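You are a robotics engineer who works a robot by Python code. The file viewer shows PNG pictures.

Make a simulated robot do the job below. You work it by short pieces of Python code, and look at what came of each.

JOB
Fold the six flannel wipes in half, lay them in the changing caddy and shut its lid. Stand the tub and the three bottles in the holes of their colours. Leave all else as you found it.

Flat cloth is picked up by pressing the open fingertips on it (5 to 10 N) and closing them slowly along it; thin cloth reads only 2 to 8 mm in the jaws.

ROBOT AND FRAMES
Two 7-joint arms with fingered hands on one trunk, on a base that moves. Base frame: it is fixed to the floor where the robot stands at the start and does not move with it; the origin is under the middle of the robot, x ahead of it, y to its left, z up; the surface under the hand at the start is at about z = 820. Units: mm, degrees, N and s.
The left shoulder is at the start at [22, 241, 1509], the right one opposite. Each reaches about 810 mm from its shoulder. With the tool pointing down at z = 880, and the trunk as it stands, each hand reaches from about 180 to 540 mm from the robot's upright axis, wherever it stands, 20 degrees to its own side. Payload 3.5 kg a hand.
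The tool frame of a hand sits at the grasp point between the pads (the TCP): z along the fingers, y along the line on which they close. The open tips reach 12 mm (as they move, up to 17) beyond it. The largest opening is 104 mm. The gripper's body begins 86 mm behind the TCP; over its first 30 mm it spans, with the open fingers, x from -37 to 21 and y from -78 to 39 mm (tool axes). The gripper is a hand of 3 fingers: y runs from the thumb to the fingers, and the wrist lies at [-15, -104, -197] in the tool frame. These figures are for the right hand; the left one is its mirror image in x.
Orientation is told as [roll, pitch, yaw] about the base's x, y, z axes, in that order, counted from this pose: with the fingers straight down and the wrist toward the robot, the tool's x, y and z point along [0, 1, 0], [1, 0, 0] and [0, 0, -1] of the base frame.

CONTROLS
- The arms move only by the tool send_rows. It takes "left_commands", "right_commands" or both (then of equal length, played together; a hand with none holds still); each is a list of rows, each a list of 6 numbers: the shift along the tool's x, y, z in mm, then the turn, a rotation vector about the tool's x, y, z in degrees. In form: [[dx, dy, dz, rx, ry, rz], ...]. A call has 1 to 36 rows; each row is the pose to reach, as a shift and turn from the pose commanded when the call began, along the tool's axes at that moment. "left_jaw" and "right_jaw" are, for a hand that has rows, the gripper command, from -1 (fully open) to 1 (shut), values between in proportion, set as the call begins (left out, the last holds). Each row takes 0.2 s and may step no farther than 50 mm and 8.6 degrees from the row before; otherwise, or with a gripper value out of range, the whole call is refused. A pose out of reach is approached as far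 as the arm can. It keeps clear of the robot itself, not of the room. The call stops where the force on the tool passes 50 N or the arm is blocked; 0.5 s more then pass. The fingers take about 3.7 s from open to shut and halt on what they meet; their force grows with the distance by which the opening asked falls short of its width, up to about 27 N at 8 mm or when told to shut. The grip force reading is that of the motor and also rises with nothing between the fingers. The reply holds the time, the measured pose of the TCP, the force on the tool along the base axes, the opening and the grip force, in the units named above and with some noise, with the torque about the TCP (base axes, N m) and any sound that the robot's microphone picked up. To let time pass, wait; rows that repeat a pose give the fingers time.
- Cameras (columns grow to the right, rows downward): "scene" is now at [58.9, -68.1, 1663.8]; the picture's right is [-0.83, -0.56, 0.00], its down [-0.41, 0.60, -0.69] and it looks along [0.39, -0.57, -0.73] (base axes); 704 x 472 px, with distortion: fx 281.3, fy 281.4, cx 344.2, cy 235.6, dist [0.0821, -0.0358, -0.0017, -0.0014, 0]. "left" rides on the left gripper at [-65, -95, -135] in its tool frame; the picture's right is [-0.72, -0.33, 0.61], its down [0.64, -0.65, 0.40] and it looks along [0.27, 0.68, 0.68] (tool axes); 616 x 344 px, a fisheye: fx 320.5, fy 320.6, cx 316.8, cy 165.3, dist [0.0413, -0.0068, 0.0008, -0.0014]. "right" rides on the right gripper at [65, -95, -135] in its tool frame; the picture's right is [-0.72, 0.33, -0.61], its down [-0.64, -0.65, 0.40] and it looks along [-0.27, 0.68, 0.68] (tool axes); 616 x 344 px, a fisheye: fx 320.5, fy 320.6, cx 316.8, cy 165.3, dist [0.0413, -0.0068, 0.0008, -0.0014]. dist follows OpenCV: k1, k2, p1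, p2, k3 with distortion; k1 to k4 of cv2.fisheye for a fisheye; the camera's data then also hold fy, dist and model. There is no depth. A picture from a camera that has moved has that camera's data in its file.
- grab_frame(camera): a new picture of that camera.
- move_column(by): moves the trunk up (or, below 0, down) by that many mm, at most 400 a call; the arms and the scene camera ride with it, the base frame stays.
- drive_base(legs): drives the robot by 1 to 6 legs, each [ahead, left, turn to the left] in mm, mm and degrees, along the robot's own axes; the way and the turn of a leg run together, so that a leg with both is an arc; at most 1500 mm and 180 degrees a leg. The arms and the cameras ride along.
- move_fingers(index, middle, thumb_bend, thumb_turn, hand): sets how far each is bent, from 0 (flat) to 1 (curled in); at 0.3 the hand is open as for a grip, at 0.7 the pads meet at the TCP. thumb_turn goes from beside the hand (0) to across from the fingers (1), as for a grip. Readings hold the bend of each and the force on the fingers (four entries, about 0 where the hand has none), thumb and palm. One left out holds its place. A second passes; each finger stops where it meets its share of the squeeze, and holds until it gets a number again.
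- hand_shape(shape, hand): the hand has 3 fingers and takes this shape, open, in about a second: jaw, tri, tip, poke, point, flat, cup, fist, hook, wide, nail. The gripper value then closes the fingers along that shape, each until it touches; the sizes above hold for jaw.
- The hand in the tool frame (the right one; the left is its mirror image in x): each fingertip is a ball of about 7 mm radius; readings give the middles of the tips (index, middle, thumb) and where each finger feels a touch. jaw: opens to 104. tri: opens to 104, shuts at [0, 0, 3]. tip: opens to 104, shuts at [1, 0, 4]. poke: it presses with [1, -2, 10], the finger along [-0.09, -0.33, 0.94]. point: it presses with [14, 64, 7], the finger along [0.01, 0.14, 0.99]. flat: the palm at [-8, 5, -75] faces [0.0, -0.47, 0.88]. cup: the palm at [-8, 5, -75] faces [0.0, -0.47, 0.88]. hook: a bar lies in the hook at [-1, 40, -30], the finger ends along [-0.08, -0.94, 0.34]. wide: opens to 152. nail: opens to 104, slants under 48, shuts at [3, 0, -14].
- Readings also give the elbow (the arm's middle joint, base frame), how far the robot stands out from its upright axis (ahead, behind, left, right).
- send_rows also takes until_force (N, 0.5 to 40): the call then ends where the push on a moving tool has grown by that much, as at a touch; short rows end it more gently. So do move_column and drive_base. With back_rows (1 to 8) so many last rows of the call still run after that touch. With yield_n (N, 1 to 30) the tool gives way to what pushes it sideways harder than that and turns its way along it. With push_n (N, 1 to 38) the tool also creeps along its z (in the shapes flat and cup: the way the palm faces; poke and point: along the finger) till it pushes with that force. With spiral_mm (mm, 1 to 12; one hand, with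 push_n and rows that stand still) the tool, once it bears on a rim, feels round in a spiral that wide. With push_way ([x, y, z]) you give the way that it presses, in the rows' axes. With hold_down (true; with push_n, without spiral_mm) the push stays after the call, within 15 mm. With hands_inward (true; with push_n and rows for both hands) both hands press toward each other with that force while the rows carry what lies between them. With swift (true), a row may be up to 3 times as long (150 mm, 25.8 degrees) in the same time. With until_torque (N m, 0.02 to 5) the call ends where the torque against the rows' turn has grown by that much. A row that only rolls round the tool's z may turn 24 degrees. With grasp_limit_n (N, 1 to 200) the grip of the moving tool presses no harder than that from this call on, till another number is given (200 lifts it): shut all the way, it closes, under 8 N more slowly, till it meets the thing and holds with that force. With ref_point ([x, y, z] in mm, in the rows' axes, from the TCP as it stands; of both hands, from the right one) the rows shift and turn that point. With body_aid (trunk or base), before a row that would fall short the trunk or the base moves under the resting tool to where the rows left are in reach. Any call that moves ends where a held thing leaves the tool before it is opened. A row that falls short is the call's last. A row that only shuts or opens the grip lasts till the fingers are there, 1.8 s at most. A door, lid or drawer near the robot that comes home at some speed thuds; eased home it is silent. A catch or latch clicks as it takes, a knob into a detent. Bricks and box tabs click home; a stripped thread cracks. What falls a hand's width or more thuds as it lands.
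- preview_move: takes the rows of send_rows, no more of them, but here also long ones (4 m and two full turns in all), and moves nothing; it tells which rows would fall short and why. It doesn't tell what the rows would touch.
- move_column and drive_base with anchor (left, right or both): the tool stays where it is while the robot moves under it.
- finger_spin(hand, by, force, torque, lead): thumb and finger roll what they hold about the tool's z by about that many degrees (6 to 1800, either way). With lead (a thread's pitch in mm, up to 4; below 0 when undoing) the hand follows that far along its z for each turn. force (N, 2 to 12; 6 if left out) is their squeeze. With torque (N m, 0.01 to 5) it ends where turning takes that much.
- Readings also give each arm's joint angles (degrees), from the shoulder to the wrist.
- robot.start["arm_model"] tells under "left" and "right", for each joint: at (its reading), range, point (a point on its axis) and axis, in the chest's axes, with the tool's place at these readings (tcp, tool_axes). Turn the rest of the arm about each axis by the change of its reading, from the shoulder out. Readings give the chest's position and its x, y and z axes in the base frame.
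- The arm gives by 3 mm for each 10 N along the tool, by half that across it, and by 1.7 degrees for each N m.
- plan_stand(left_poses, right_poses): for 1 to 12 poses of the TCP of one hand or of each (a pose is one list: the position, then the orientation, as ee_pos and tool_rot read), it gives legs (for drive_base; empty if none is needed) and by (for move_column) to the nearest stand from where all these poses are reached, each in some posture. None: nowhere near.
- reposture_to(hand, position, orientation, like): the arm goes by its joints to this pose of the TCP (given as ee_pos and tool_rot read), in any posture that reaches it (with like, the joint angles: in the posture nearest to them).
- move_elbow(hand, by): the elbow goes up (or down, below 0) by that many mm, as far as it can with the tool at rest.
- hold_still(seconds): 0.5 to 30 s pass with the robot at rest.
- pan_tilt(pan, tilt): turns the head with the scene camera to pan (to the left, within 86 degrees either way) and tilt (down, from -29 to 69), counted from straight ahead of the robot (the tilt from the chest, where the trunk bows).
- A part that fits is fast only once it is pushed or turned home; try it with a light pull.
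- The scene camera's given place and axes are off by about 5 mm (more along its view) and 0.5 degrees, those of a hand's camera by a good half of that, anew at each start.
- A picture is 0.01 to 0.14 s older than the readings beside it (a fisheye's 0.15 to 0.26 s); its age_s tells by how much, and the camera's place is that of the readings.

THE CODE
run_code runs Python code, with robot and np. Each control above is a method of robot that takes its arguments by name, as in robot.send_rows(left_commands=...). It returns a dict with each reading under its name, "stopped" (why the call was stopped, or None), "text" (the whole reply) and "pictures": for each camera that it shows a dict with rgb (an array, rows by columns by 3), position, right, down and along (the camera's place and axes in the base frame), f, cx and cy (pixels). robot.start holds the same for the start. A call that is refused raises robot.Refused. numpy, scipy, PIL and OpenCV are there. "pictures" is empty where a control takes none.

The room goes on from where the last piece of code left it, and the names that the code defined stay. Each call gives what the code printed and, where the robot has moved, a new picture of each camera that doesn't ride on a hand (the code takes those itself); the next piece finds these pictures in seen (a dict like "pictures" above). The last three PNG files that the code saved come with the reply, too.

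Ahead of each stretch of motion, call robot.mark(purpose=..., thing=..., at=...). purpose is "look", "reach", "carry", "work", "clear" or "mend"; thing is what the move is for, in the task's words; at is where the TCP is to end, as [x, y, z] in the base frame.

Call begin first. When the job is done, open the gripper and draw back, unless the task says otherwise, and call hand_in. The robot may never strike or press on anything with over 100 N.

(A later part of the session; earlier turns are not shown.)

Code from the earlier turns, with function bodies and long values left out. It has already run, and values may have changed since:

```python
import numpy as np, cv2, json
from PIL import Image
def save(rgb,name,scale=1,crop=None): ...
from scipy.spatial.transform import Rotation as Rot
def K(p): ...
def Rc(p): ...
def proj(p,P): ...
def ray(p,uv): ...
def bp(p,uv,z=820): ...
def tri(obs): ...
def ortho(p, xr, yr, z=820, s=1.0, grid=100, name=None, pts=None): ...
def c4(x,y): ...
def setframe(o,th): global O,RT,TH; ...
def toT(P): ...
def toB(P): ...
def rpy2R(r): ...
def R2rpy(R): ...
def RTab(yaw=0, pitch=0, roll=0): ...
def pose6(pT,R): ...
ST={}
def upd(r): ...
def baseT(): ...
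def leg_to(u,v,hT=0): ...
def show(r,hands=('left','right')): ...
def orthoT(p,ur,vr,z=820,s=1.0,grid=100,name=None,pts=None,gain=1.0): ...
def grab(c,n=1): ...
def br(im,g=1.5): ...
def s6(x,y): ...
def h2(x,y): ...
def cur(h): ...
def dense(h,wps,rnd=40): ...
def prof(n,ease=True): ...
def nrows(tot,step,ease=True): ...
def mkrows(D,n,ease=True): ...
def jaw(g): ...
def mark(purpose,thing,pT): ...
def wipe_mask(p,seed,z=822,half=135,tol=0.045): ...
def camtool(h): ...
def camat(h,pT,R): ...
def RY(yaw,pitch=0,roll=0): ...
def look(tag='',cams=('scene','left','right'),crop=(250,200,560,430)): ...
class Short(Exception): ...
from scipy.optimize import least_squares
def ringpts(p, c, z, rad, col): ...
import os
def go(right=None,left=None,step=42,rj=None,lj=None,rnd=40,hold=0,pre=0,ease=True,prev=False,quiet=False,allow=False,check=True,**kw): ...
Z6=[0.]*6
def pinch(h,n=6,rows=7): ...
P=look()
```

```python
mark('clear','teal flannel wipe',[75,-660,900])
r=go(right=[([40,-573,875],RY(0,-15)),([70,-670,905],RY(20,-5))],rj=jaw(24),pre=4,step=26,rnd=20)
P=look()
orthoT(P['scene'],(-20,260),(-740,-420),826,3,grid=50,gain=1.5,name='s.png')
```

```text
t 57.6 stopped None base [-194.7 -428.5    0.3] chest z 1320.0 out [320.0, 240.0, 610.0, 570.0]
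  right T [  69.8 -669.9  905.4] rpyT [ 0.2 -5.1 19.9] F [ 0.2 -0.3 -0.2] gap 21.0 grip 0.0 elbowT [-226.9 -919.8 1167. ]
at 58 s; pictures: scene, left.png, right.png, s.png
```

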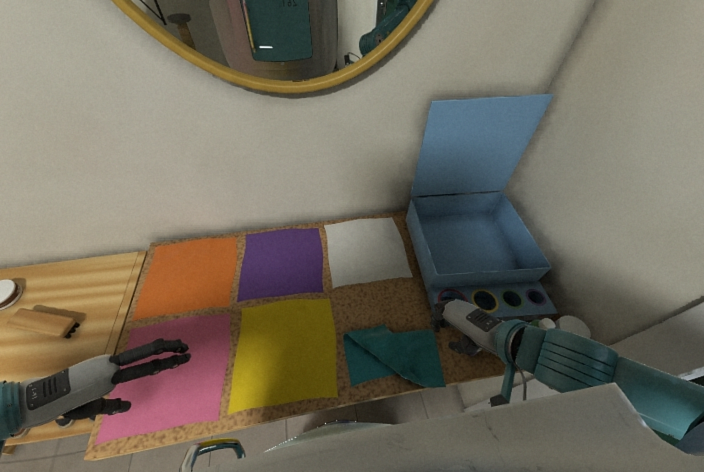

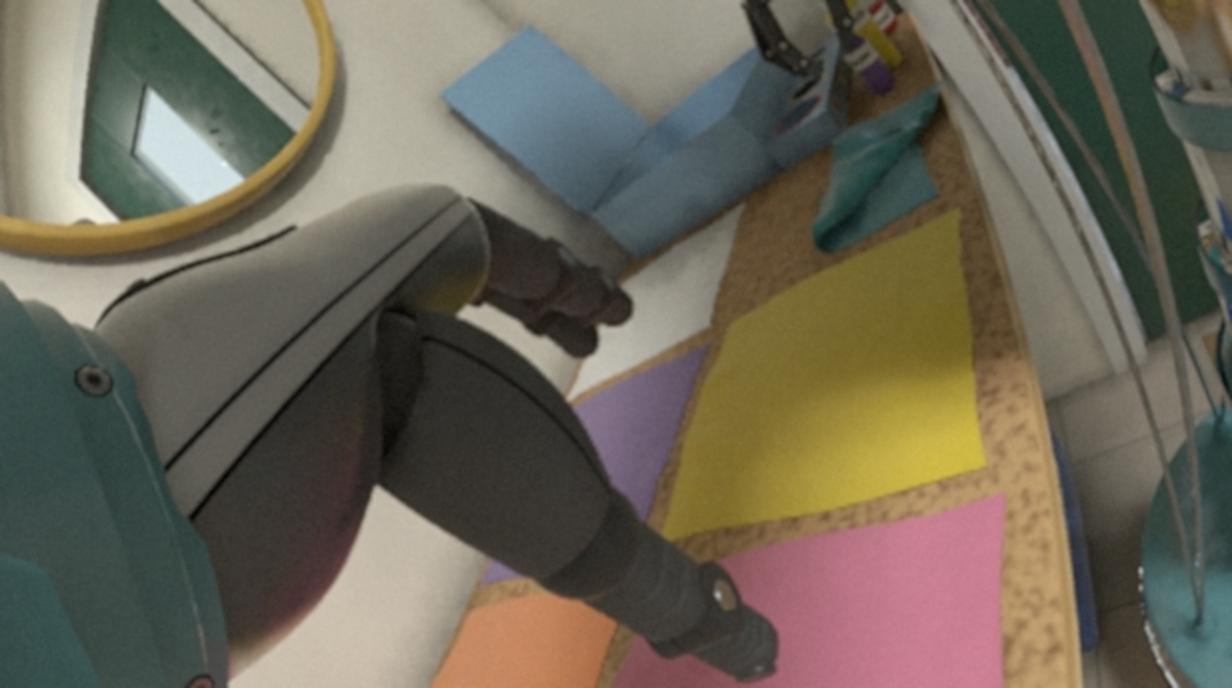

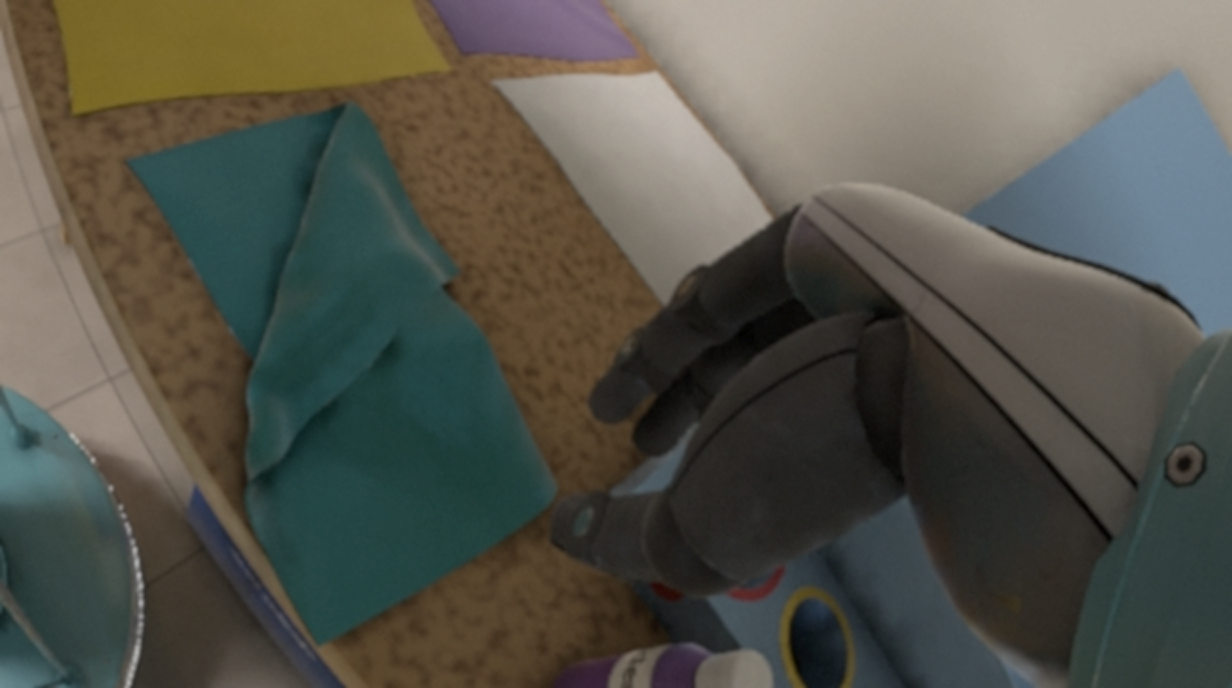

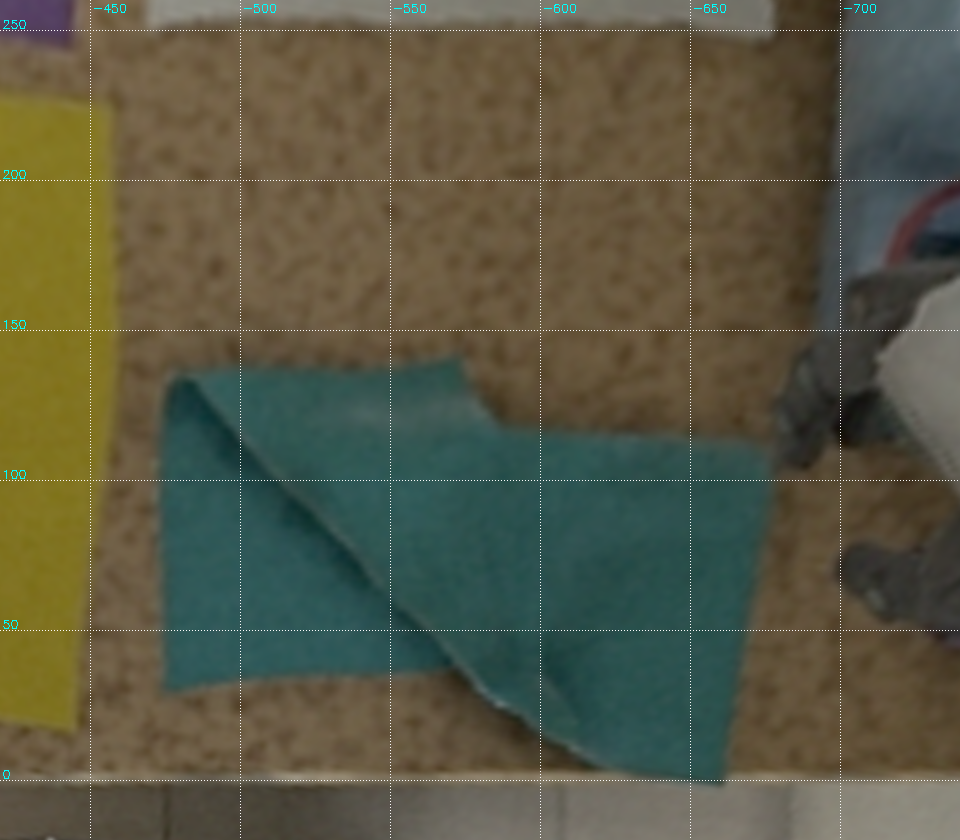

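```python
mark('mend','teal flannel wipe',[143,-580,835])
LP=[([130,-400,920],RY(-58,-10)),([143,-580,880],RY(-50,0)),([143,-580,845],RY(-50,0))]
r=go(right=[([70,-675,915],RY(-12,0))],left=LP,lj=jaw(24),step=34)
P=look()
orthoT(P['left'],(-20,260),(-740,-420),824,3,grid=50,gain=1.5,name='s.png',pts=[toT(np.array(ST['left_ee_pos'])+rpy2R(ST['left_tool_rot'])@np.array(t)) for t in ST['left_fingertips']])
```

```text
left hand would fall short: row 11, 12, 13, 14, 15, 16 (row 11: joint 5, 7 at its end (1 is at the shoulder); short by 12.0 mm and 1.0 degrees; another posture of the arm reaches the last pose; with body_aid the robot looks for a place from which the rows are in reach)
left fingertips at the last pose, as now bent (base frame): [[390.0, -908.0, 842.0], [406.0, -902.0, 841.0], [351.0, -798.0, 843.0]]
right fingertips at the last pose, as now bent (base frame): [[295.0, -925.0, 909.0], [287.0, -940.0, 910.0], [258.0, -911.0, 911.0]]
Traceback (most recent call last):
  File "code26", line 4, in <module>
    r=go(right=[([70,-675,915],RY(-12,0))],left=LP,lj=jaw(24),step=34)
  File "code16", line 10, in go
    if not ok: print(r['text']); raise Short('preview short; nothing moved')
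                                 ^^^^^^^^^^^^^^^^^^^^^^^^^^^^^^^^^^^^^^^^^^^
Short: preview short; nothing moved
at 58 s; pictures: scene
```

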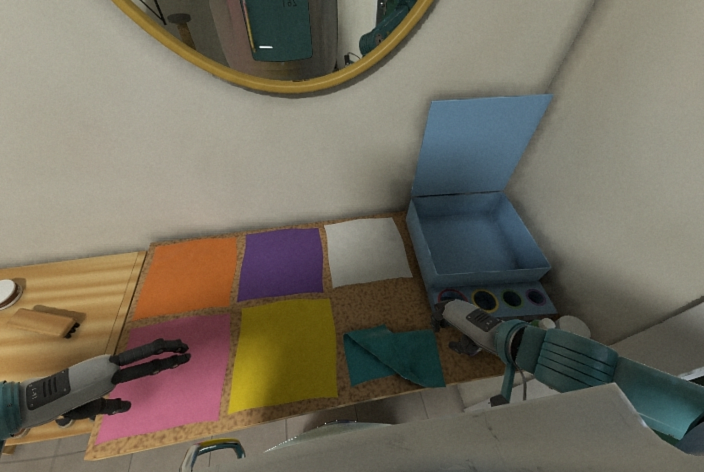

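```python
AM=robot.start['arm_model']
def fk(h,q):
    m=AM[h];T=np.eye(4);pts=[]
    for i in range(7):
        a=np.array(m['axis'][i]);p=np.array(m['point'][i]);pts.append((T@np.r_[p,1])[:3])
        R=Rot.from_rotvec(a/np.linalg.norm(a)*np.radians(q[i]-m['at'][i])).as_matrix();M=np.eye(4);M[:3,:3]=R;M[:3,3]=p-R@p;T=T@M
    return (T@np.r_[m['tcp'],1])[:3],T[:3,:3]@np.array(m['tool_axes']).T,np.array(pts)
def chest(base=None):
    if base is None: return np.array(ST['chest position']),np.array(ST['chest axes']).T
    u,v,hd,z=base; return toB([u,v,z]),RT@Rot.from_euler('z',hd,degrees=True).as_matrix()
def fkT(h,q,base=None):
    c,A=chest(base);p,R,pts=fk(h,q);return toT(c+A@p),A@R,toT(c+pts@A.T)
for h in('left','right'):
    p,R,pts=fkT(h,ST[h+'_joint angles']);print(h,ST[h+'_joint angles'],p,cur(h)[0],pts[3],toT(ST[h+'_elbow']),pts[5])
def ik(h,pT,R,q0,base=None,w=0.05,elb=None):
    rg=np.array(AM[h]['range'],float)
    def f(q):
        p,Rq,pts=fkT(h,q,base); e=[p-pT,Rot.from_matrix(Rq@R.T).as_rotvec(degrees=True)*4,w*(q-q0)]
        if elb is not None: e.append([0.2*(pts[3][2]-elb)])
        return np.concatenate(e)
    s=least_squares(f,np.clip(q0,rg[:,0]+1,rg[:,1]-1),bounds=(rg[:,0],rg[:,1]));p,Rq,pts=fkT(h,s.x,base)
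    return s.x,round(float(np.linalg.norm(p-pT)),1),pts[3]
print(ik('left',np.array([143,-580,845.]),RY(-50),np.array([20,15,-50,80,-20,-60,20.])))
print(ik('left',np.array([32,-482,845.]),RY(-50),np.array([20,15,-50,80,-20,-60,20.])))
for LP in ([([130,-330,900],RY(-35,0)),([143,-580,880],RY(-45,0)),([143,-580,845],RY(-45,0))],
           [([110,-300,900],RY(-20,0)),([143,-580,880],RY(-40,0)),([143,-580,845],RY(-40,0))],
           [([110,-350,900],RY(-15,-5)),([143,-580,880],RY(-40,0)),([143,-580,845],RY(-40,0))]):
    go(right=[([70,-675,915],RY(-12,0))],left=LP,step=34,prev=True)
```

```text
left [-60.7, 83.9, 13.5, 121.7, -13.9, 23.4, 54.9] [  69.  -169.3  960. ] [  69.2 -169.7  960.3] [-165.   113.1 1282.7] [-164.8  113.7 1283. ] [   7.3   -1.5 1094.3]
right [-32.0, 58.0, -17.4, 138.5, 2.6, -44.7, 42.5] [  70.3 -669.8  905.8] [  69.8 -669.9  905.4] [-227.1 -919.8 1166.5] [-226.9 -919.8 1167. ] [ -38.8 -726.3 1092.7]
(array([ 19.4,  -7.4, -59. ,  81.8,   3.3, -60.1,  11.4]), 0.0, array([ -57.3, -250.8, 1039. ]))
(array([  4.2,  14.5, -65. , 113.1,  -3.9, -64.9,  18.3]), 0.0, array([-136.6, -137.2, 1020.7]))
17 rows: left hand would fall short: row 8, 9, 10, 11, 12, 13, 14, 15, 16, 17 (row 8: joint 5, 7 at its end (1 is at the shoulder); short by 27.0 mm and 2.0 degrees; another posture of the arm reaches the last pose; with body_aid the robot looks for a place from which the rows are in reach)
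left fingertips at the last pose, as now bent (base frame): [[395.0, -906.0, 842.0], [411.0, -899.0, 841.0], [346.0, -800.0, 843.0]]
right fingertips at the last pose, as now bent (base frame): [[295.0, -925.0, 909.0], [287.0, -940.0, 910.0], [258.0, -911.0, 911.0]]
20 rows: every row is in reach
19 rows: every row is in reach
at 58 s; pictures: scene
```

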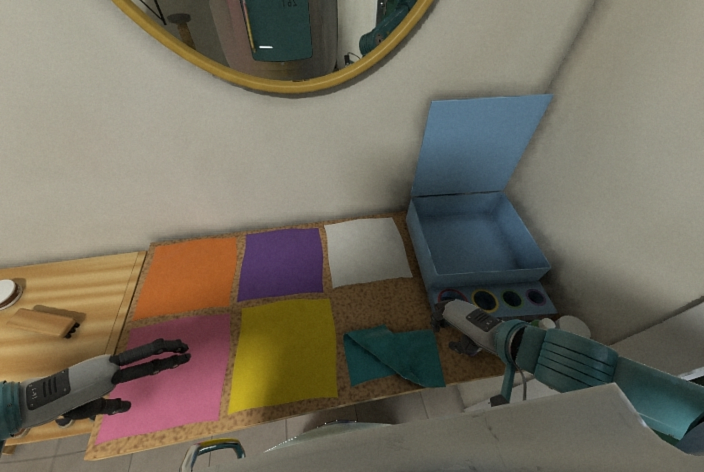

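```python
LP=[([110,-350,900],RY(-15,-5)),([144,-580,880],RY(-42,0)),([144,-580,845],RY(-42,0))]
r=go(right=[([70,-675,915],RY(-12,0))],left=LP,lj=jaw(24),step=38)
print(ST['left_joint angles'],ST['right_joint angles'])
def tipsT(h): return np.array([toT(np.array(ST[h+'_ee_pos'])+rpy2R(ST[h+'_tool_rot'])@np.array(t)) for t in ST[h+'_fingertips']])
P=look()
orthoT(P['left'],(-20,260),(-740,-420),824,3,grid=50,gain=1.5,name='s.png',pts=tipsT('left'))
```

```text
t 61.6 stopped None base [-194.7 -428.5    0.3] chest z 1320.4 out [390.0, 240.0, 300.0, 480.0]
  right T [  70.4 -674.5  914.2] rpyT [  0.   0. -12.] F [0.2 0.1 0.2] gap 21.0 grip 0.1 elbowT [-254.4 -839.3 1090. ]
  left T [ 143.7 -580.2  845. ] rpyT [  0.   -0.1 -41.9] F [-0.7 -0.   0.3] gap 23.1 grip 0.1 elbowT [  12.1 -227.9 1070. ]
[36.1, -2.3, -82.0, 81.8, 7.1, -61.0, 44.9] [-26.9, 36.2, -19.1, 143.0, -10.1, -76.9, 52.8]
at 62 s; pictures: scene, left.png, right.png, s.png
```

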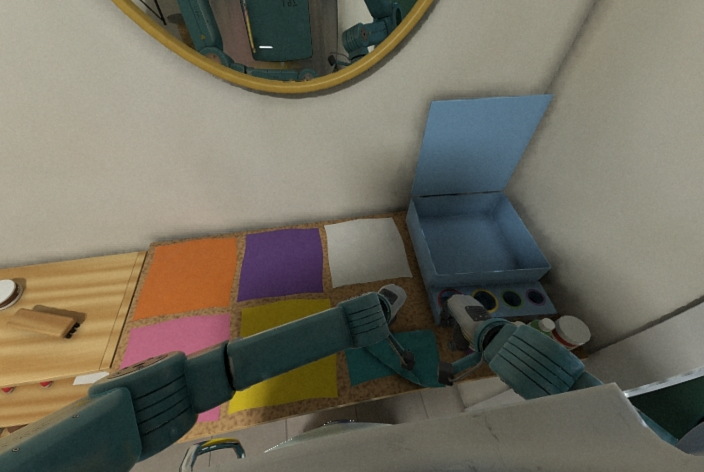

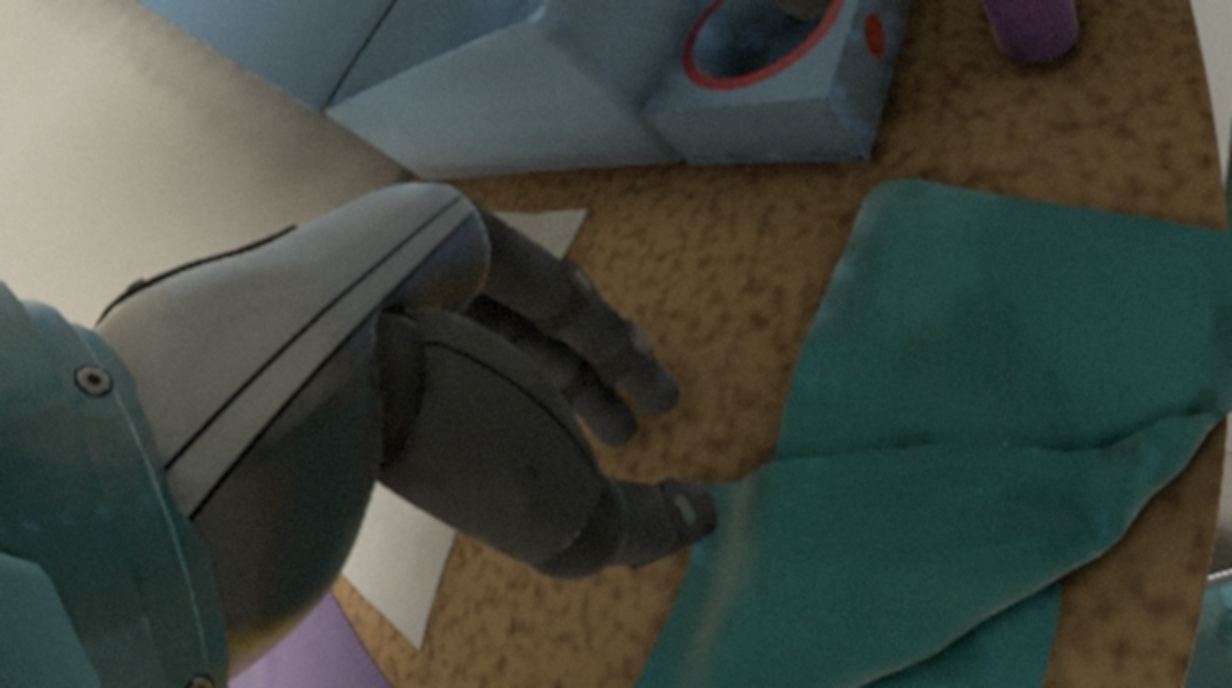

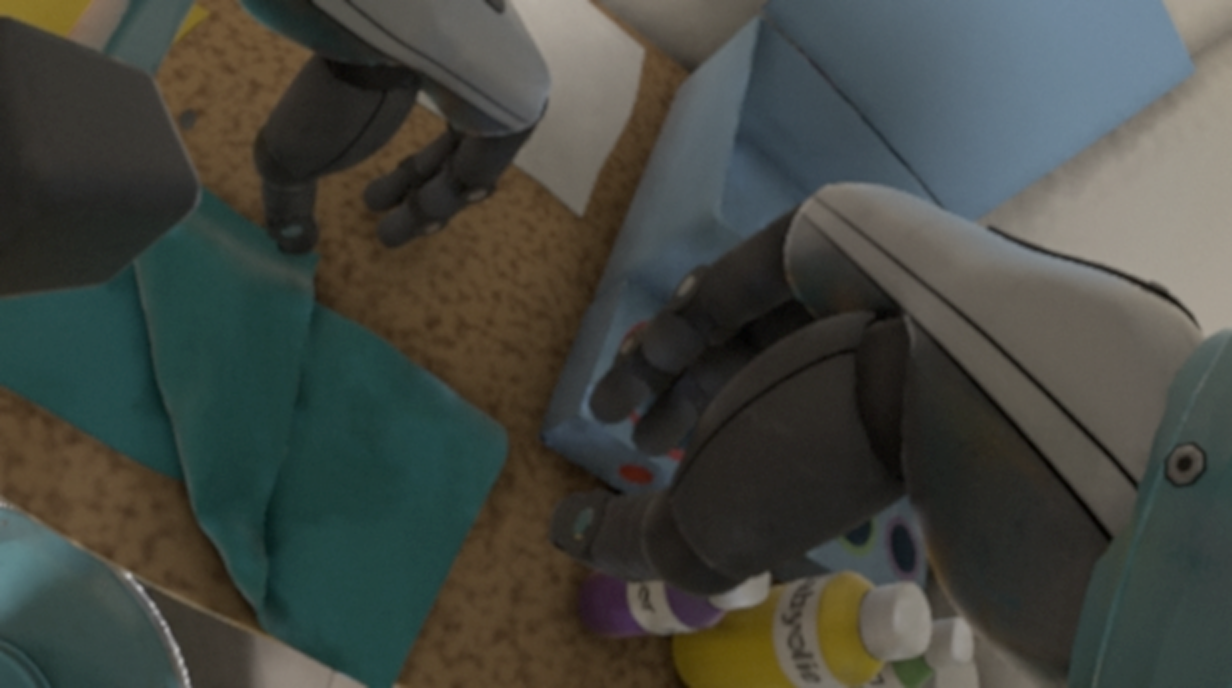

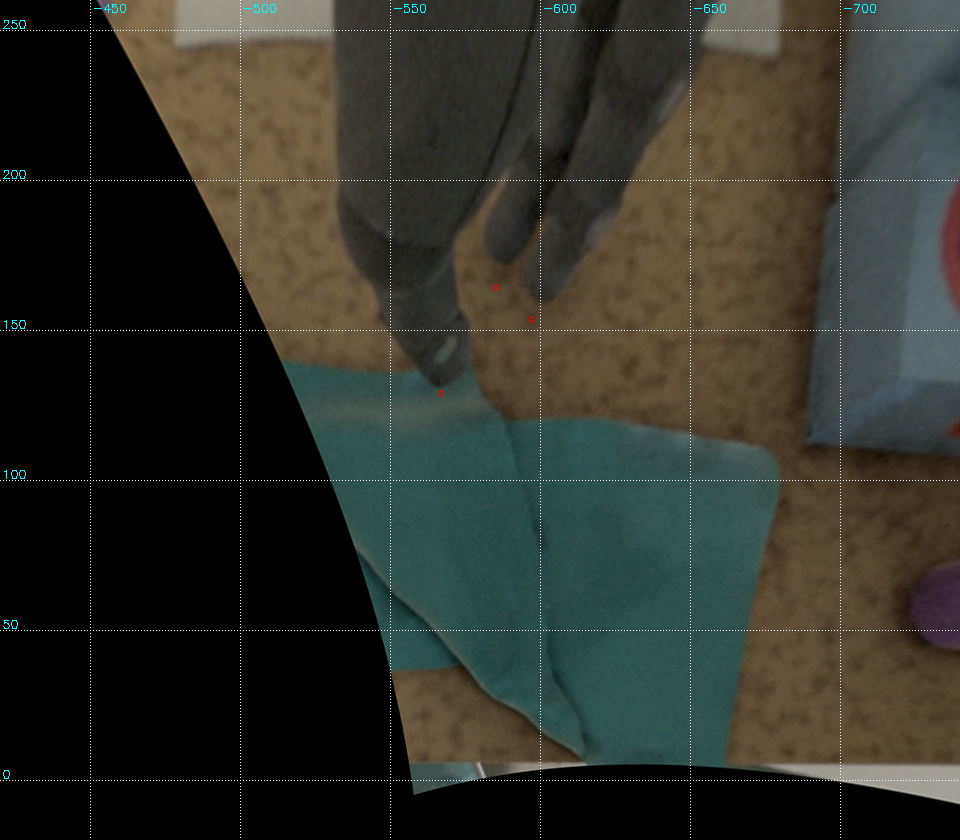

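```python
r=go(left=[([144,-579,835],RY(-42,0))],step=10)
pinch('left',6,6)
r=go(left=[([120,-560,865],RY(-45,0))],step=18)
P=look()
go(left=[([85,-528,885],RY(-55,-5)),([45,-492,868],RY(-65,-10)),([30,-480,842],RY(-68,-12))],step=24,rnd=20,prev=True)
```

```text
t 62.2 stopped None base [-194.6 -428.6    0.3] chest z 1321.2 out [390.0, 240.0, 300.0, 480.0]
  left T [ 144.2 -578.8  835.5] rpyT [  0.   -0.1 -41.9] F [-1.2 -0.5  0.8] gap 23.1 grip 0.1 elbowT [  20.  -226.5 1076. ]
pressed at 832.3 4.3
t 65.3 stopped None base [-194.6 -428.6    0.3] chest z 1321.2 out [380.0, 240.0, 300.0, 480.0]
  left T [ 143.  -579.7  831.9] rpyT [ -0.2  -0.2 -41.9] F [-3.8  0.6  6.8] gap 0.0 grip 26.7 elbowT [  18.4 -228.  1075. ]
  > left_mean force: [-3.23, 1.98, 5.13]
  > right_mean force: [-0.16, -0.05, 0.41]
  tips [[-6.2, 0.6, 3.6], [11.1, -0.5, 3.0], [2.1, -3.5, 3.1]]
t 66.6 stopped None base [-194.6 -428.6    0.3] chest z 1321.1 out [360.0, 240.0, 300.0, 480.0]
  left T [ 121.3 -558.6  862.4] rpyT [  0.2  -0.1 -45. ] F [-0.6 -0.3 -0.4] gap 0.0 grip 6.2 elbowT [  21.1 -196.7 1074. ]
9 rows: every row is in reach
at 68 s; pictures: scene, s.png, left.png, right.png
```

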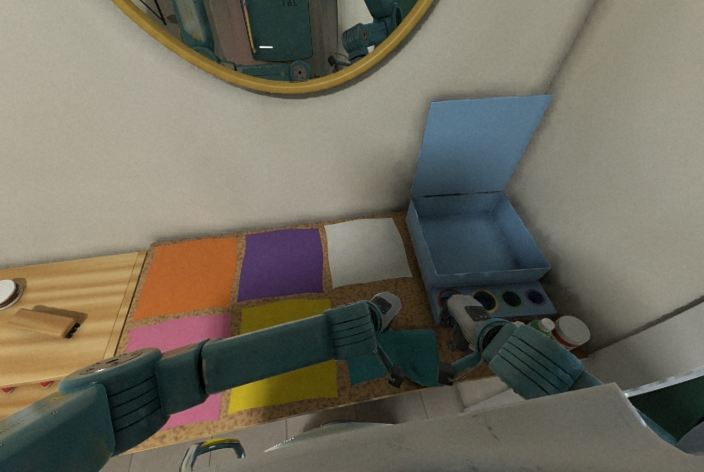

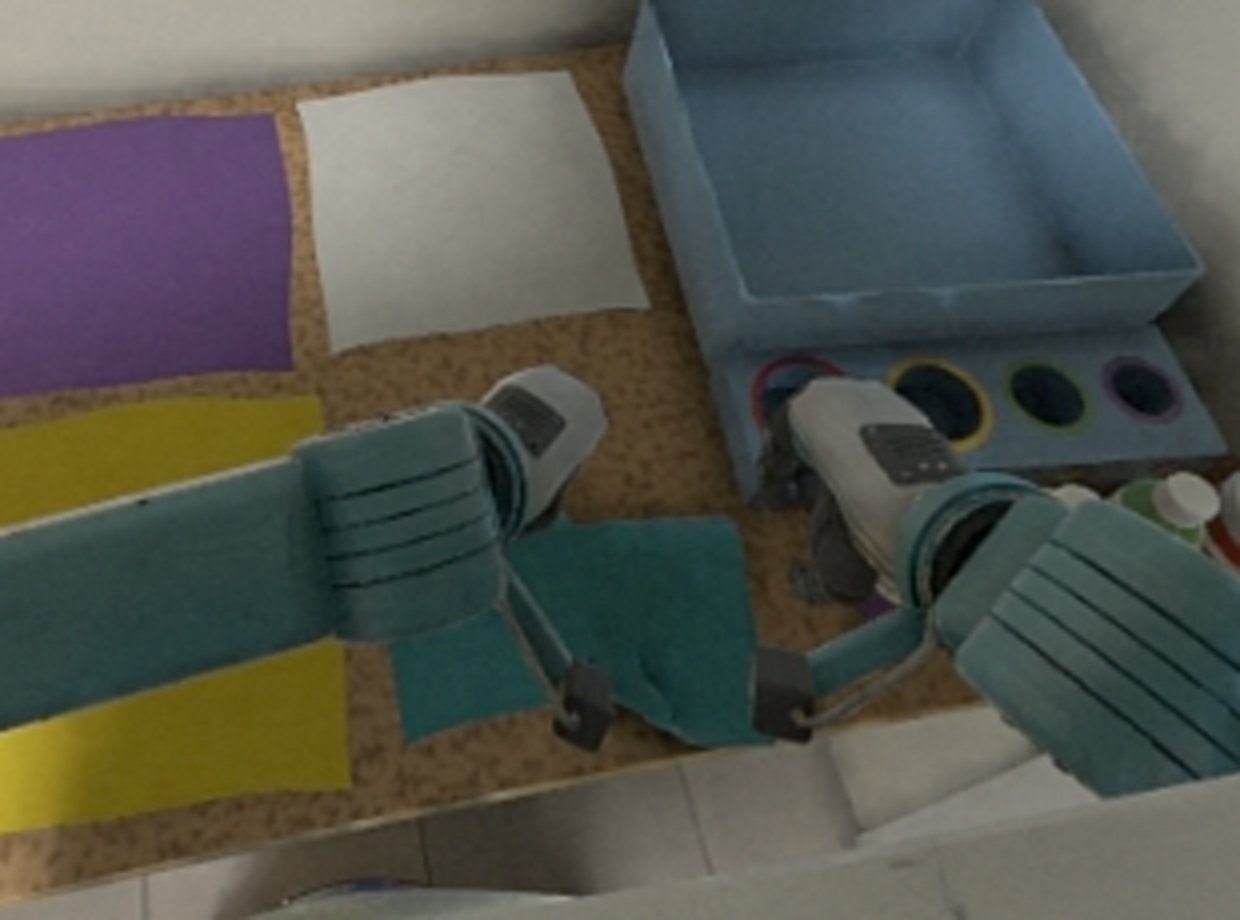

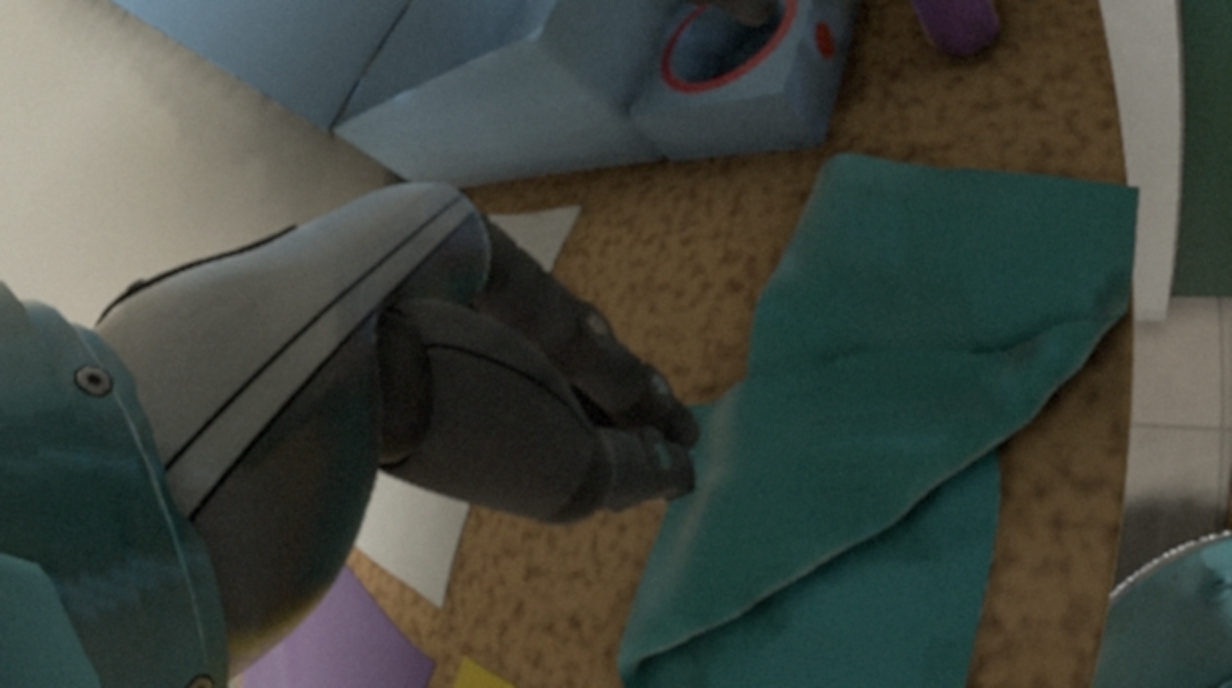

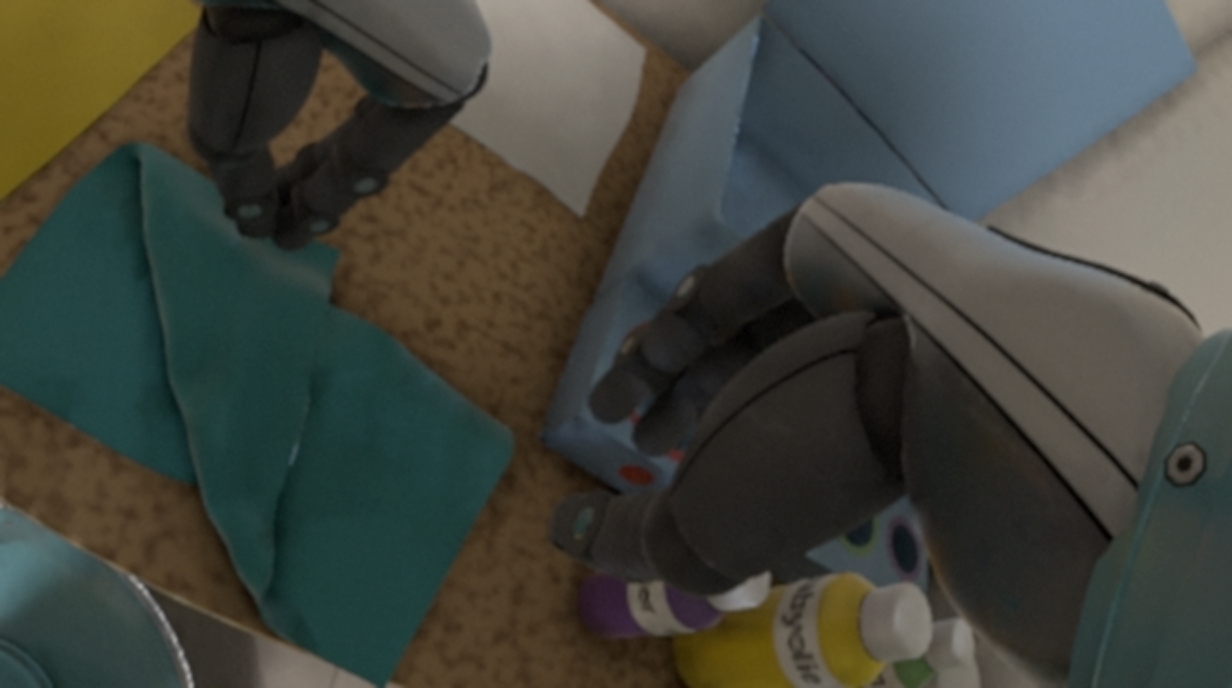

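```python
for n,a,b in [('corner',(338,252),(692,407)),('meet',(331,304),(746,378)),('fold right',(512,435),(838,155)),('fold left',(133,143),(625,682))]:
    X,e=tri([(P['right'],h2(*a)),(P['left'],h2(*b))]);print(n,toT(X),e)
orthoT(P['left'],(-20,200),(-720,-440),826,3,grid=50,gain=1.5,name='a.png')
orthoT(P['right'],(-20,200),(-720,-440),826,3,grid=50,gain=1.5,name='b.png')
Image.fromarray(np.hstack([np.array(Image.open('a.png')),np.array(Image.open('b.png'))])).save('a.png');os.remove('b.png')
```

```text
corner [ 138.8 -581.2  830.2] [0.7, 0.7]
meet [ 112.  -589.1  840.9] [0.5, 0.5]
fold right [ 100.5 -673.7  836.1] [1.8, 1.8]
fold left [ 122.8 -492.9  844.3] [0.1, 0.1]
at 68 s; pictures: a.png
```

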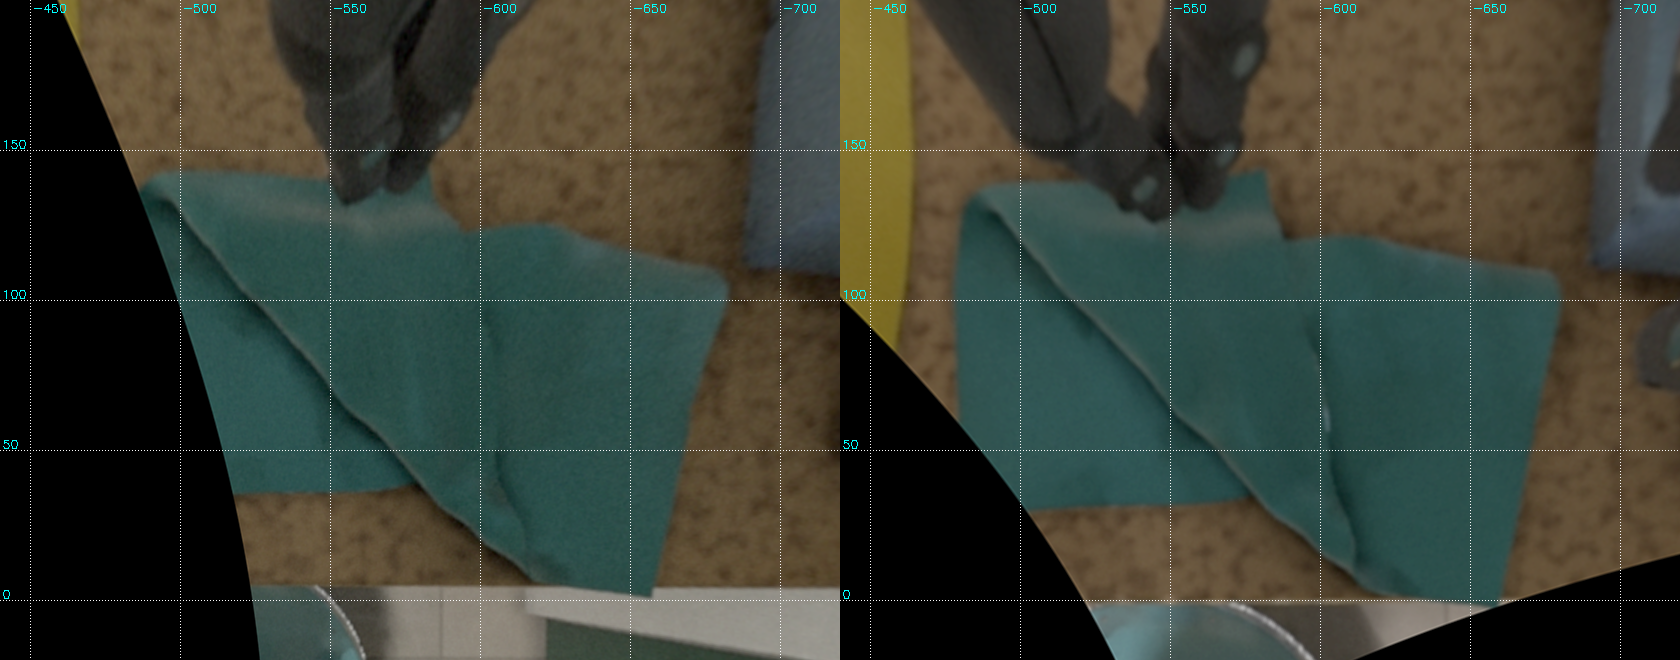

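```python
r=go(left=[([128,-558,852],RY(-85,0)),([128,-558,835],RY(-85,0))],lj=jaw(22),step=34,rnd=10)
pinch('left',6,6)
r=go(left=[([118,-548,860],RY(-85,0)),([90,-525,882],RY(-82,0))],step=20,rnd=15)
P=look()
```

```text
t 69.9 stopped None base [-194.7 -428.5    0.3] chest z 1320.0 out [370.0, 240.0, 300.0, 480.0]
  left T [ 127.5 -558.1  835.3] rpyT [ -0.4   0.5 -85.3] F [-1.1 -0.5  0.2] gap 23.8 grip 0.1 elbowT [  78.7 -196.4 1126. ]
pressed at 832.6 6.6
t 73.8 stopped None base [-194.6 -428.6    0.3] chest z 1320.0 out [370.0, 240.0, 300.0, 480.0]
  left T [ 127.3 -559.   831.3] rpyT [ -0.4   0.2 -85.2] F [-0.7  0.2  5.5] gap 0.0 grip 27.4 elbowT [  77.1 -198.  1124. ]
  > left_mean force: [-0.98, 0.54, 4.71]
  > right_mean force: [0.11, -0.1, 0.23]
  tips [[-1.4, 8.7, 3.7], [11.6, -0.2, 1.8], [0.9, 1.8, 1.4]]
t 75.2 stopped None base [-194.7 -428.5    0.3] chest z 1320.0 out [350.0, 240.0, 340.0, 480.0]
  left T [  90.2 -524.6  879.8] rpyT [  0.3   0.  -81.8] F [-0.5 -0.1  0.4] gap 0.0 grip 27.1 elbowT [  72.3 -142.9 1123. ]
at 75 s; pictures: scene, s.png, left.png, right.png
```

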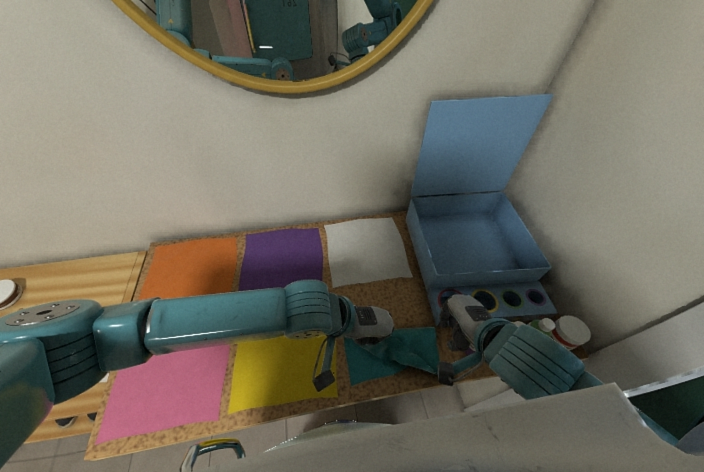

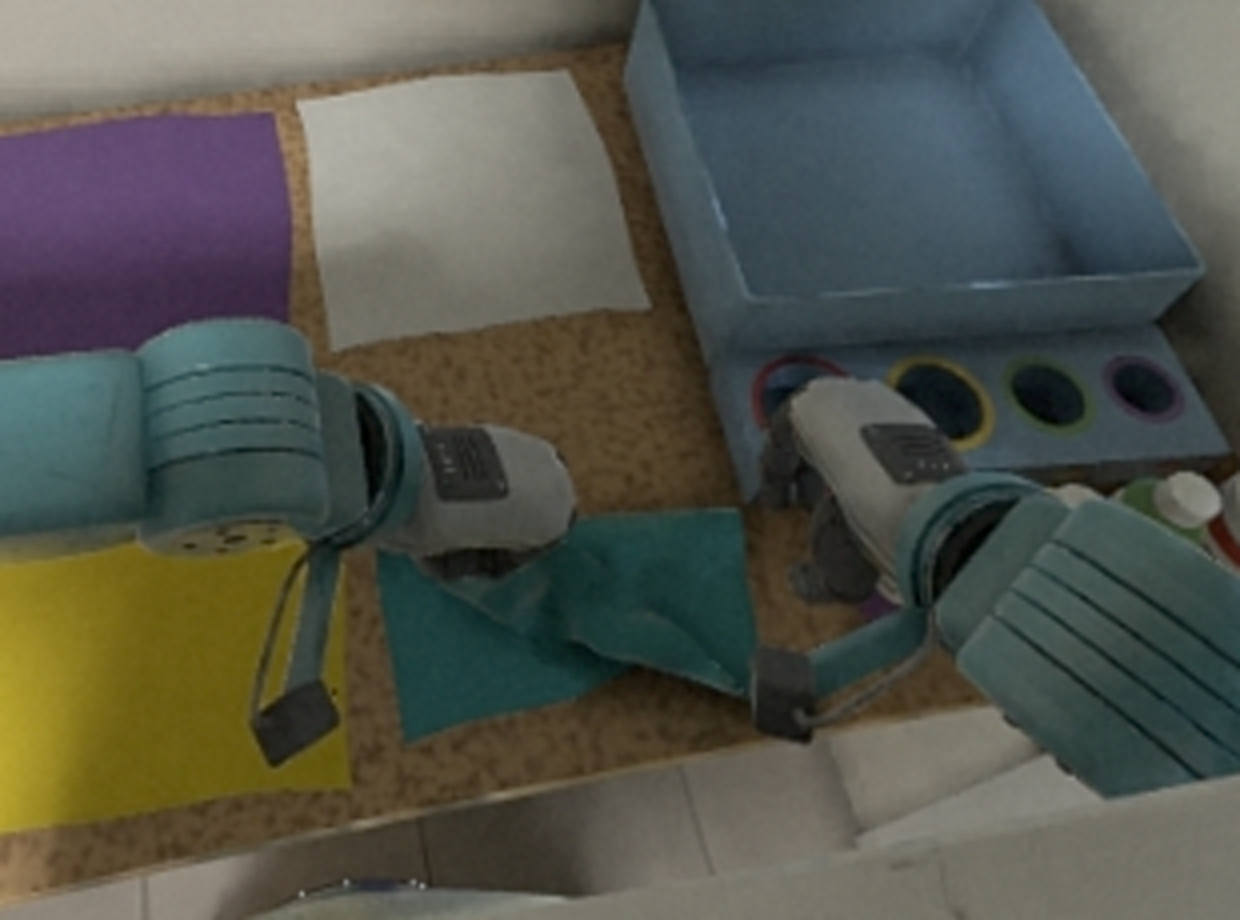

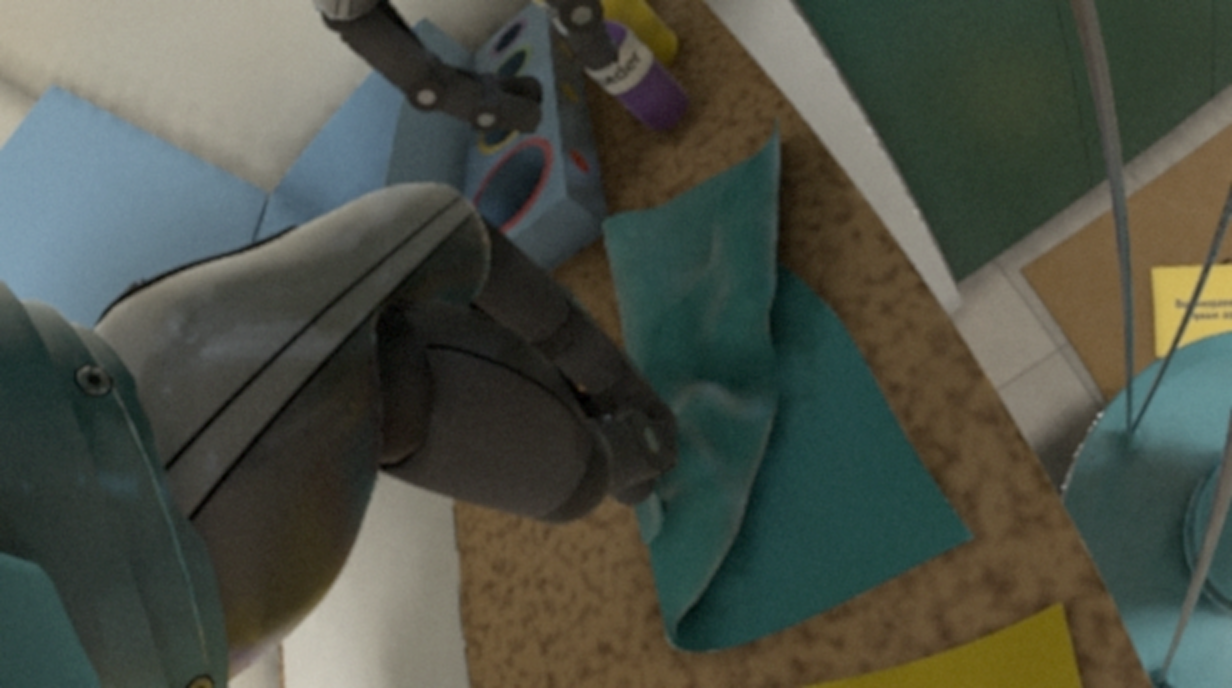

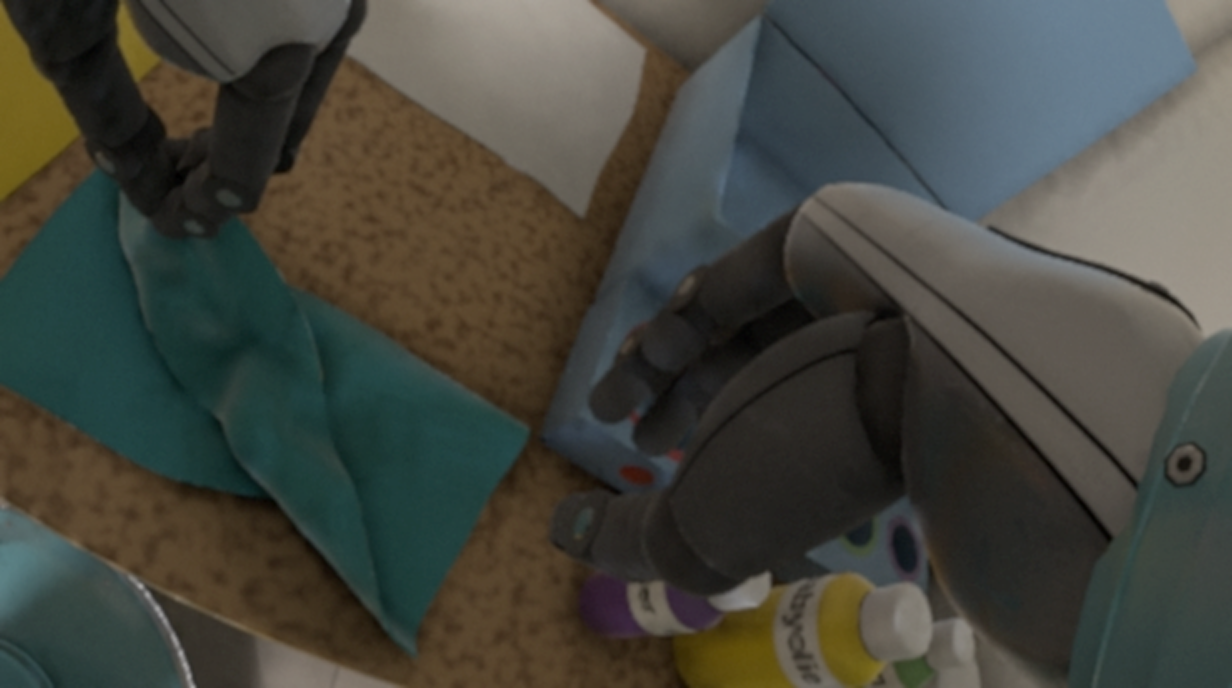

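```python
r=go(left=[([55,-498,872],RY(-80,0)),([36,-486,843],RY(-80,0))],step=22,rnd=15)
P1=look()
mark('clear','teal flannel wipe',[40,-420,910])
r=go(left=[([33,-483,875],RY(-80,0)),([50,-420,915],RY(-70,0))],lj=jaw(24),pre=4,step=26,rnd=20)
P=look()
orthoT(P['scene'],(-20,260),(-740,-420),828,3,grid=50,gain=1.5,name='s.png')
```

```text
t 76.6 stopped None base [-194.7 -428.5    0.3] chest z 1320.0 out [320.0, 240.0, 380.0, 480.0]
  left T [  35.9 -485.3  843.3] rpyT [ -0.2   0.1 -80.4] F [-0.5 -0.4  0.3] gap 0.0 grip 26.5 elbowT [  32.1 -105.2 1095. ]
t 79.8 stopped None base [-194.7 -428.5    0.3] chest z 1320.8 out [320.0, 240.0, 450.0, 480.0]
  left T [  50. -420.  915.] rpyT [  0.   -0.3 -69.9] F [-1.4 -0.9 -0.3] gap 25.1 grip 0.1 elbowT [  21.9  -36.1 1125. ]
at 80 s; pictures: scene, left.png, right.png, s.png
```

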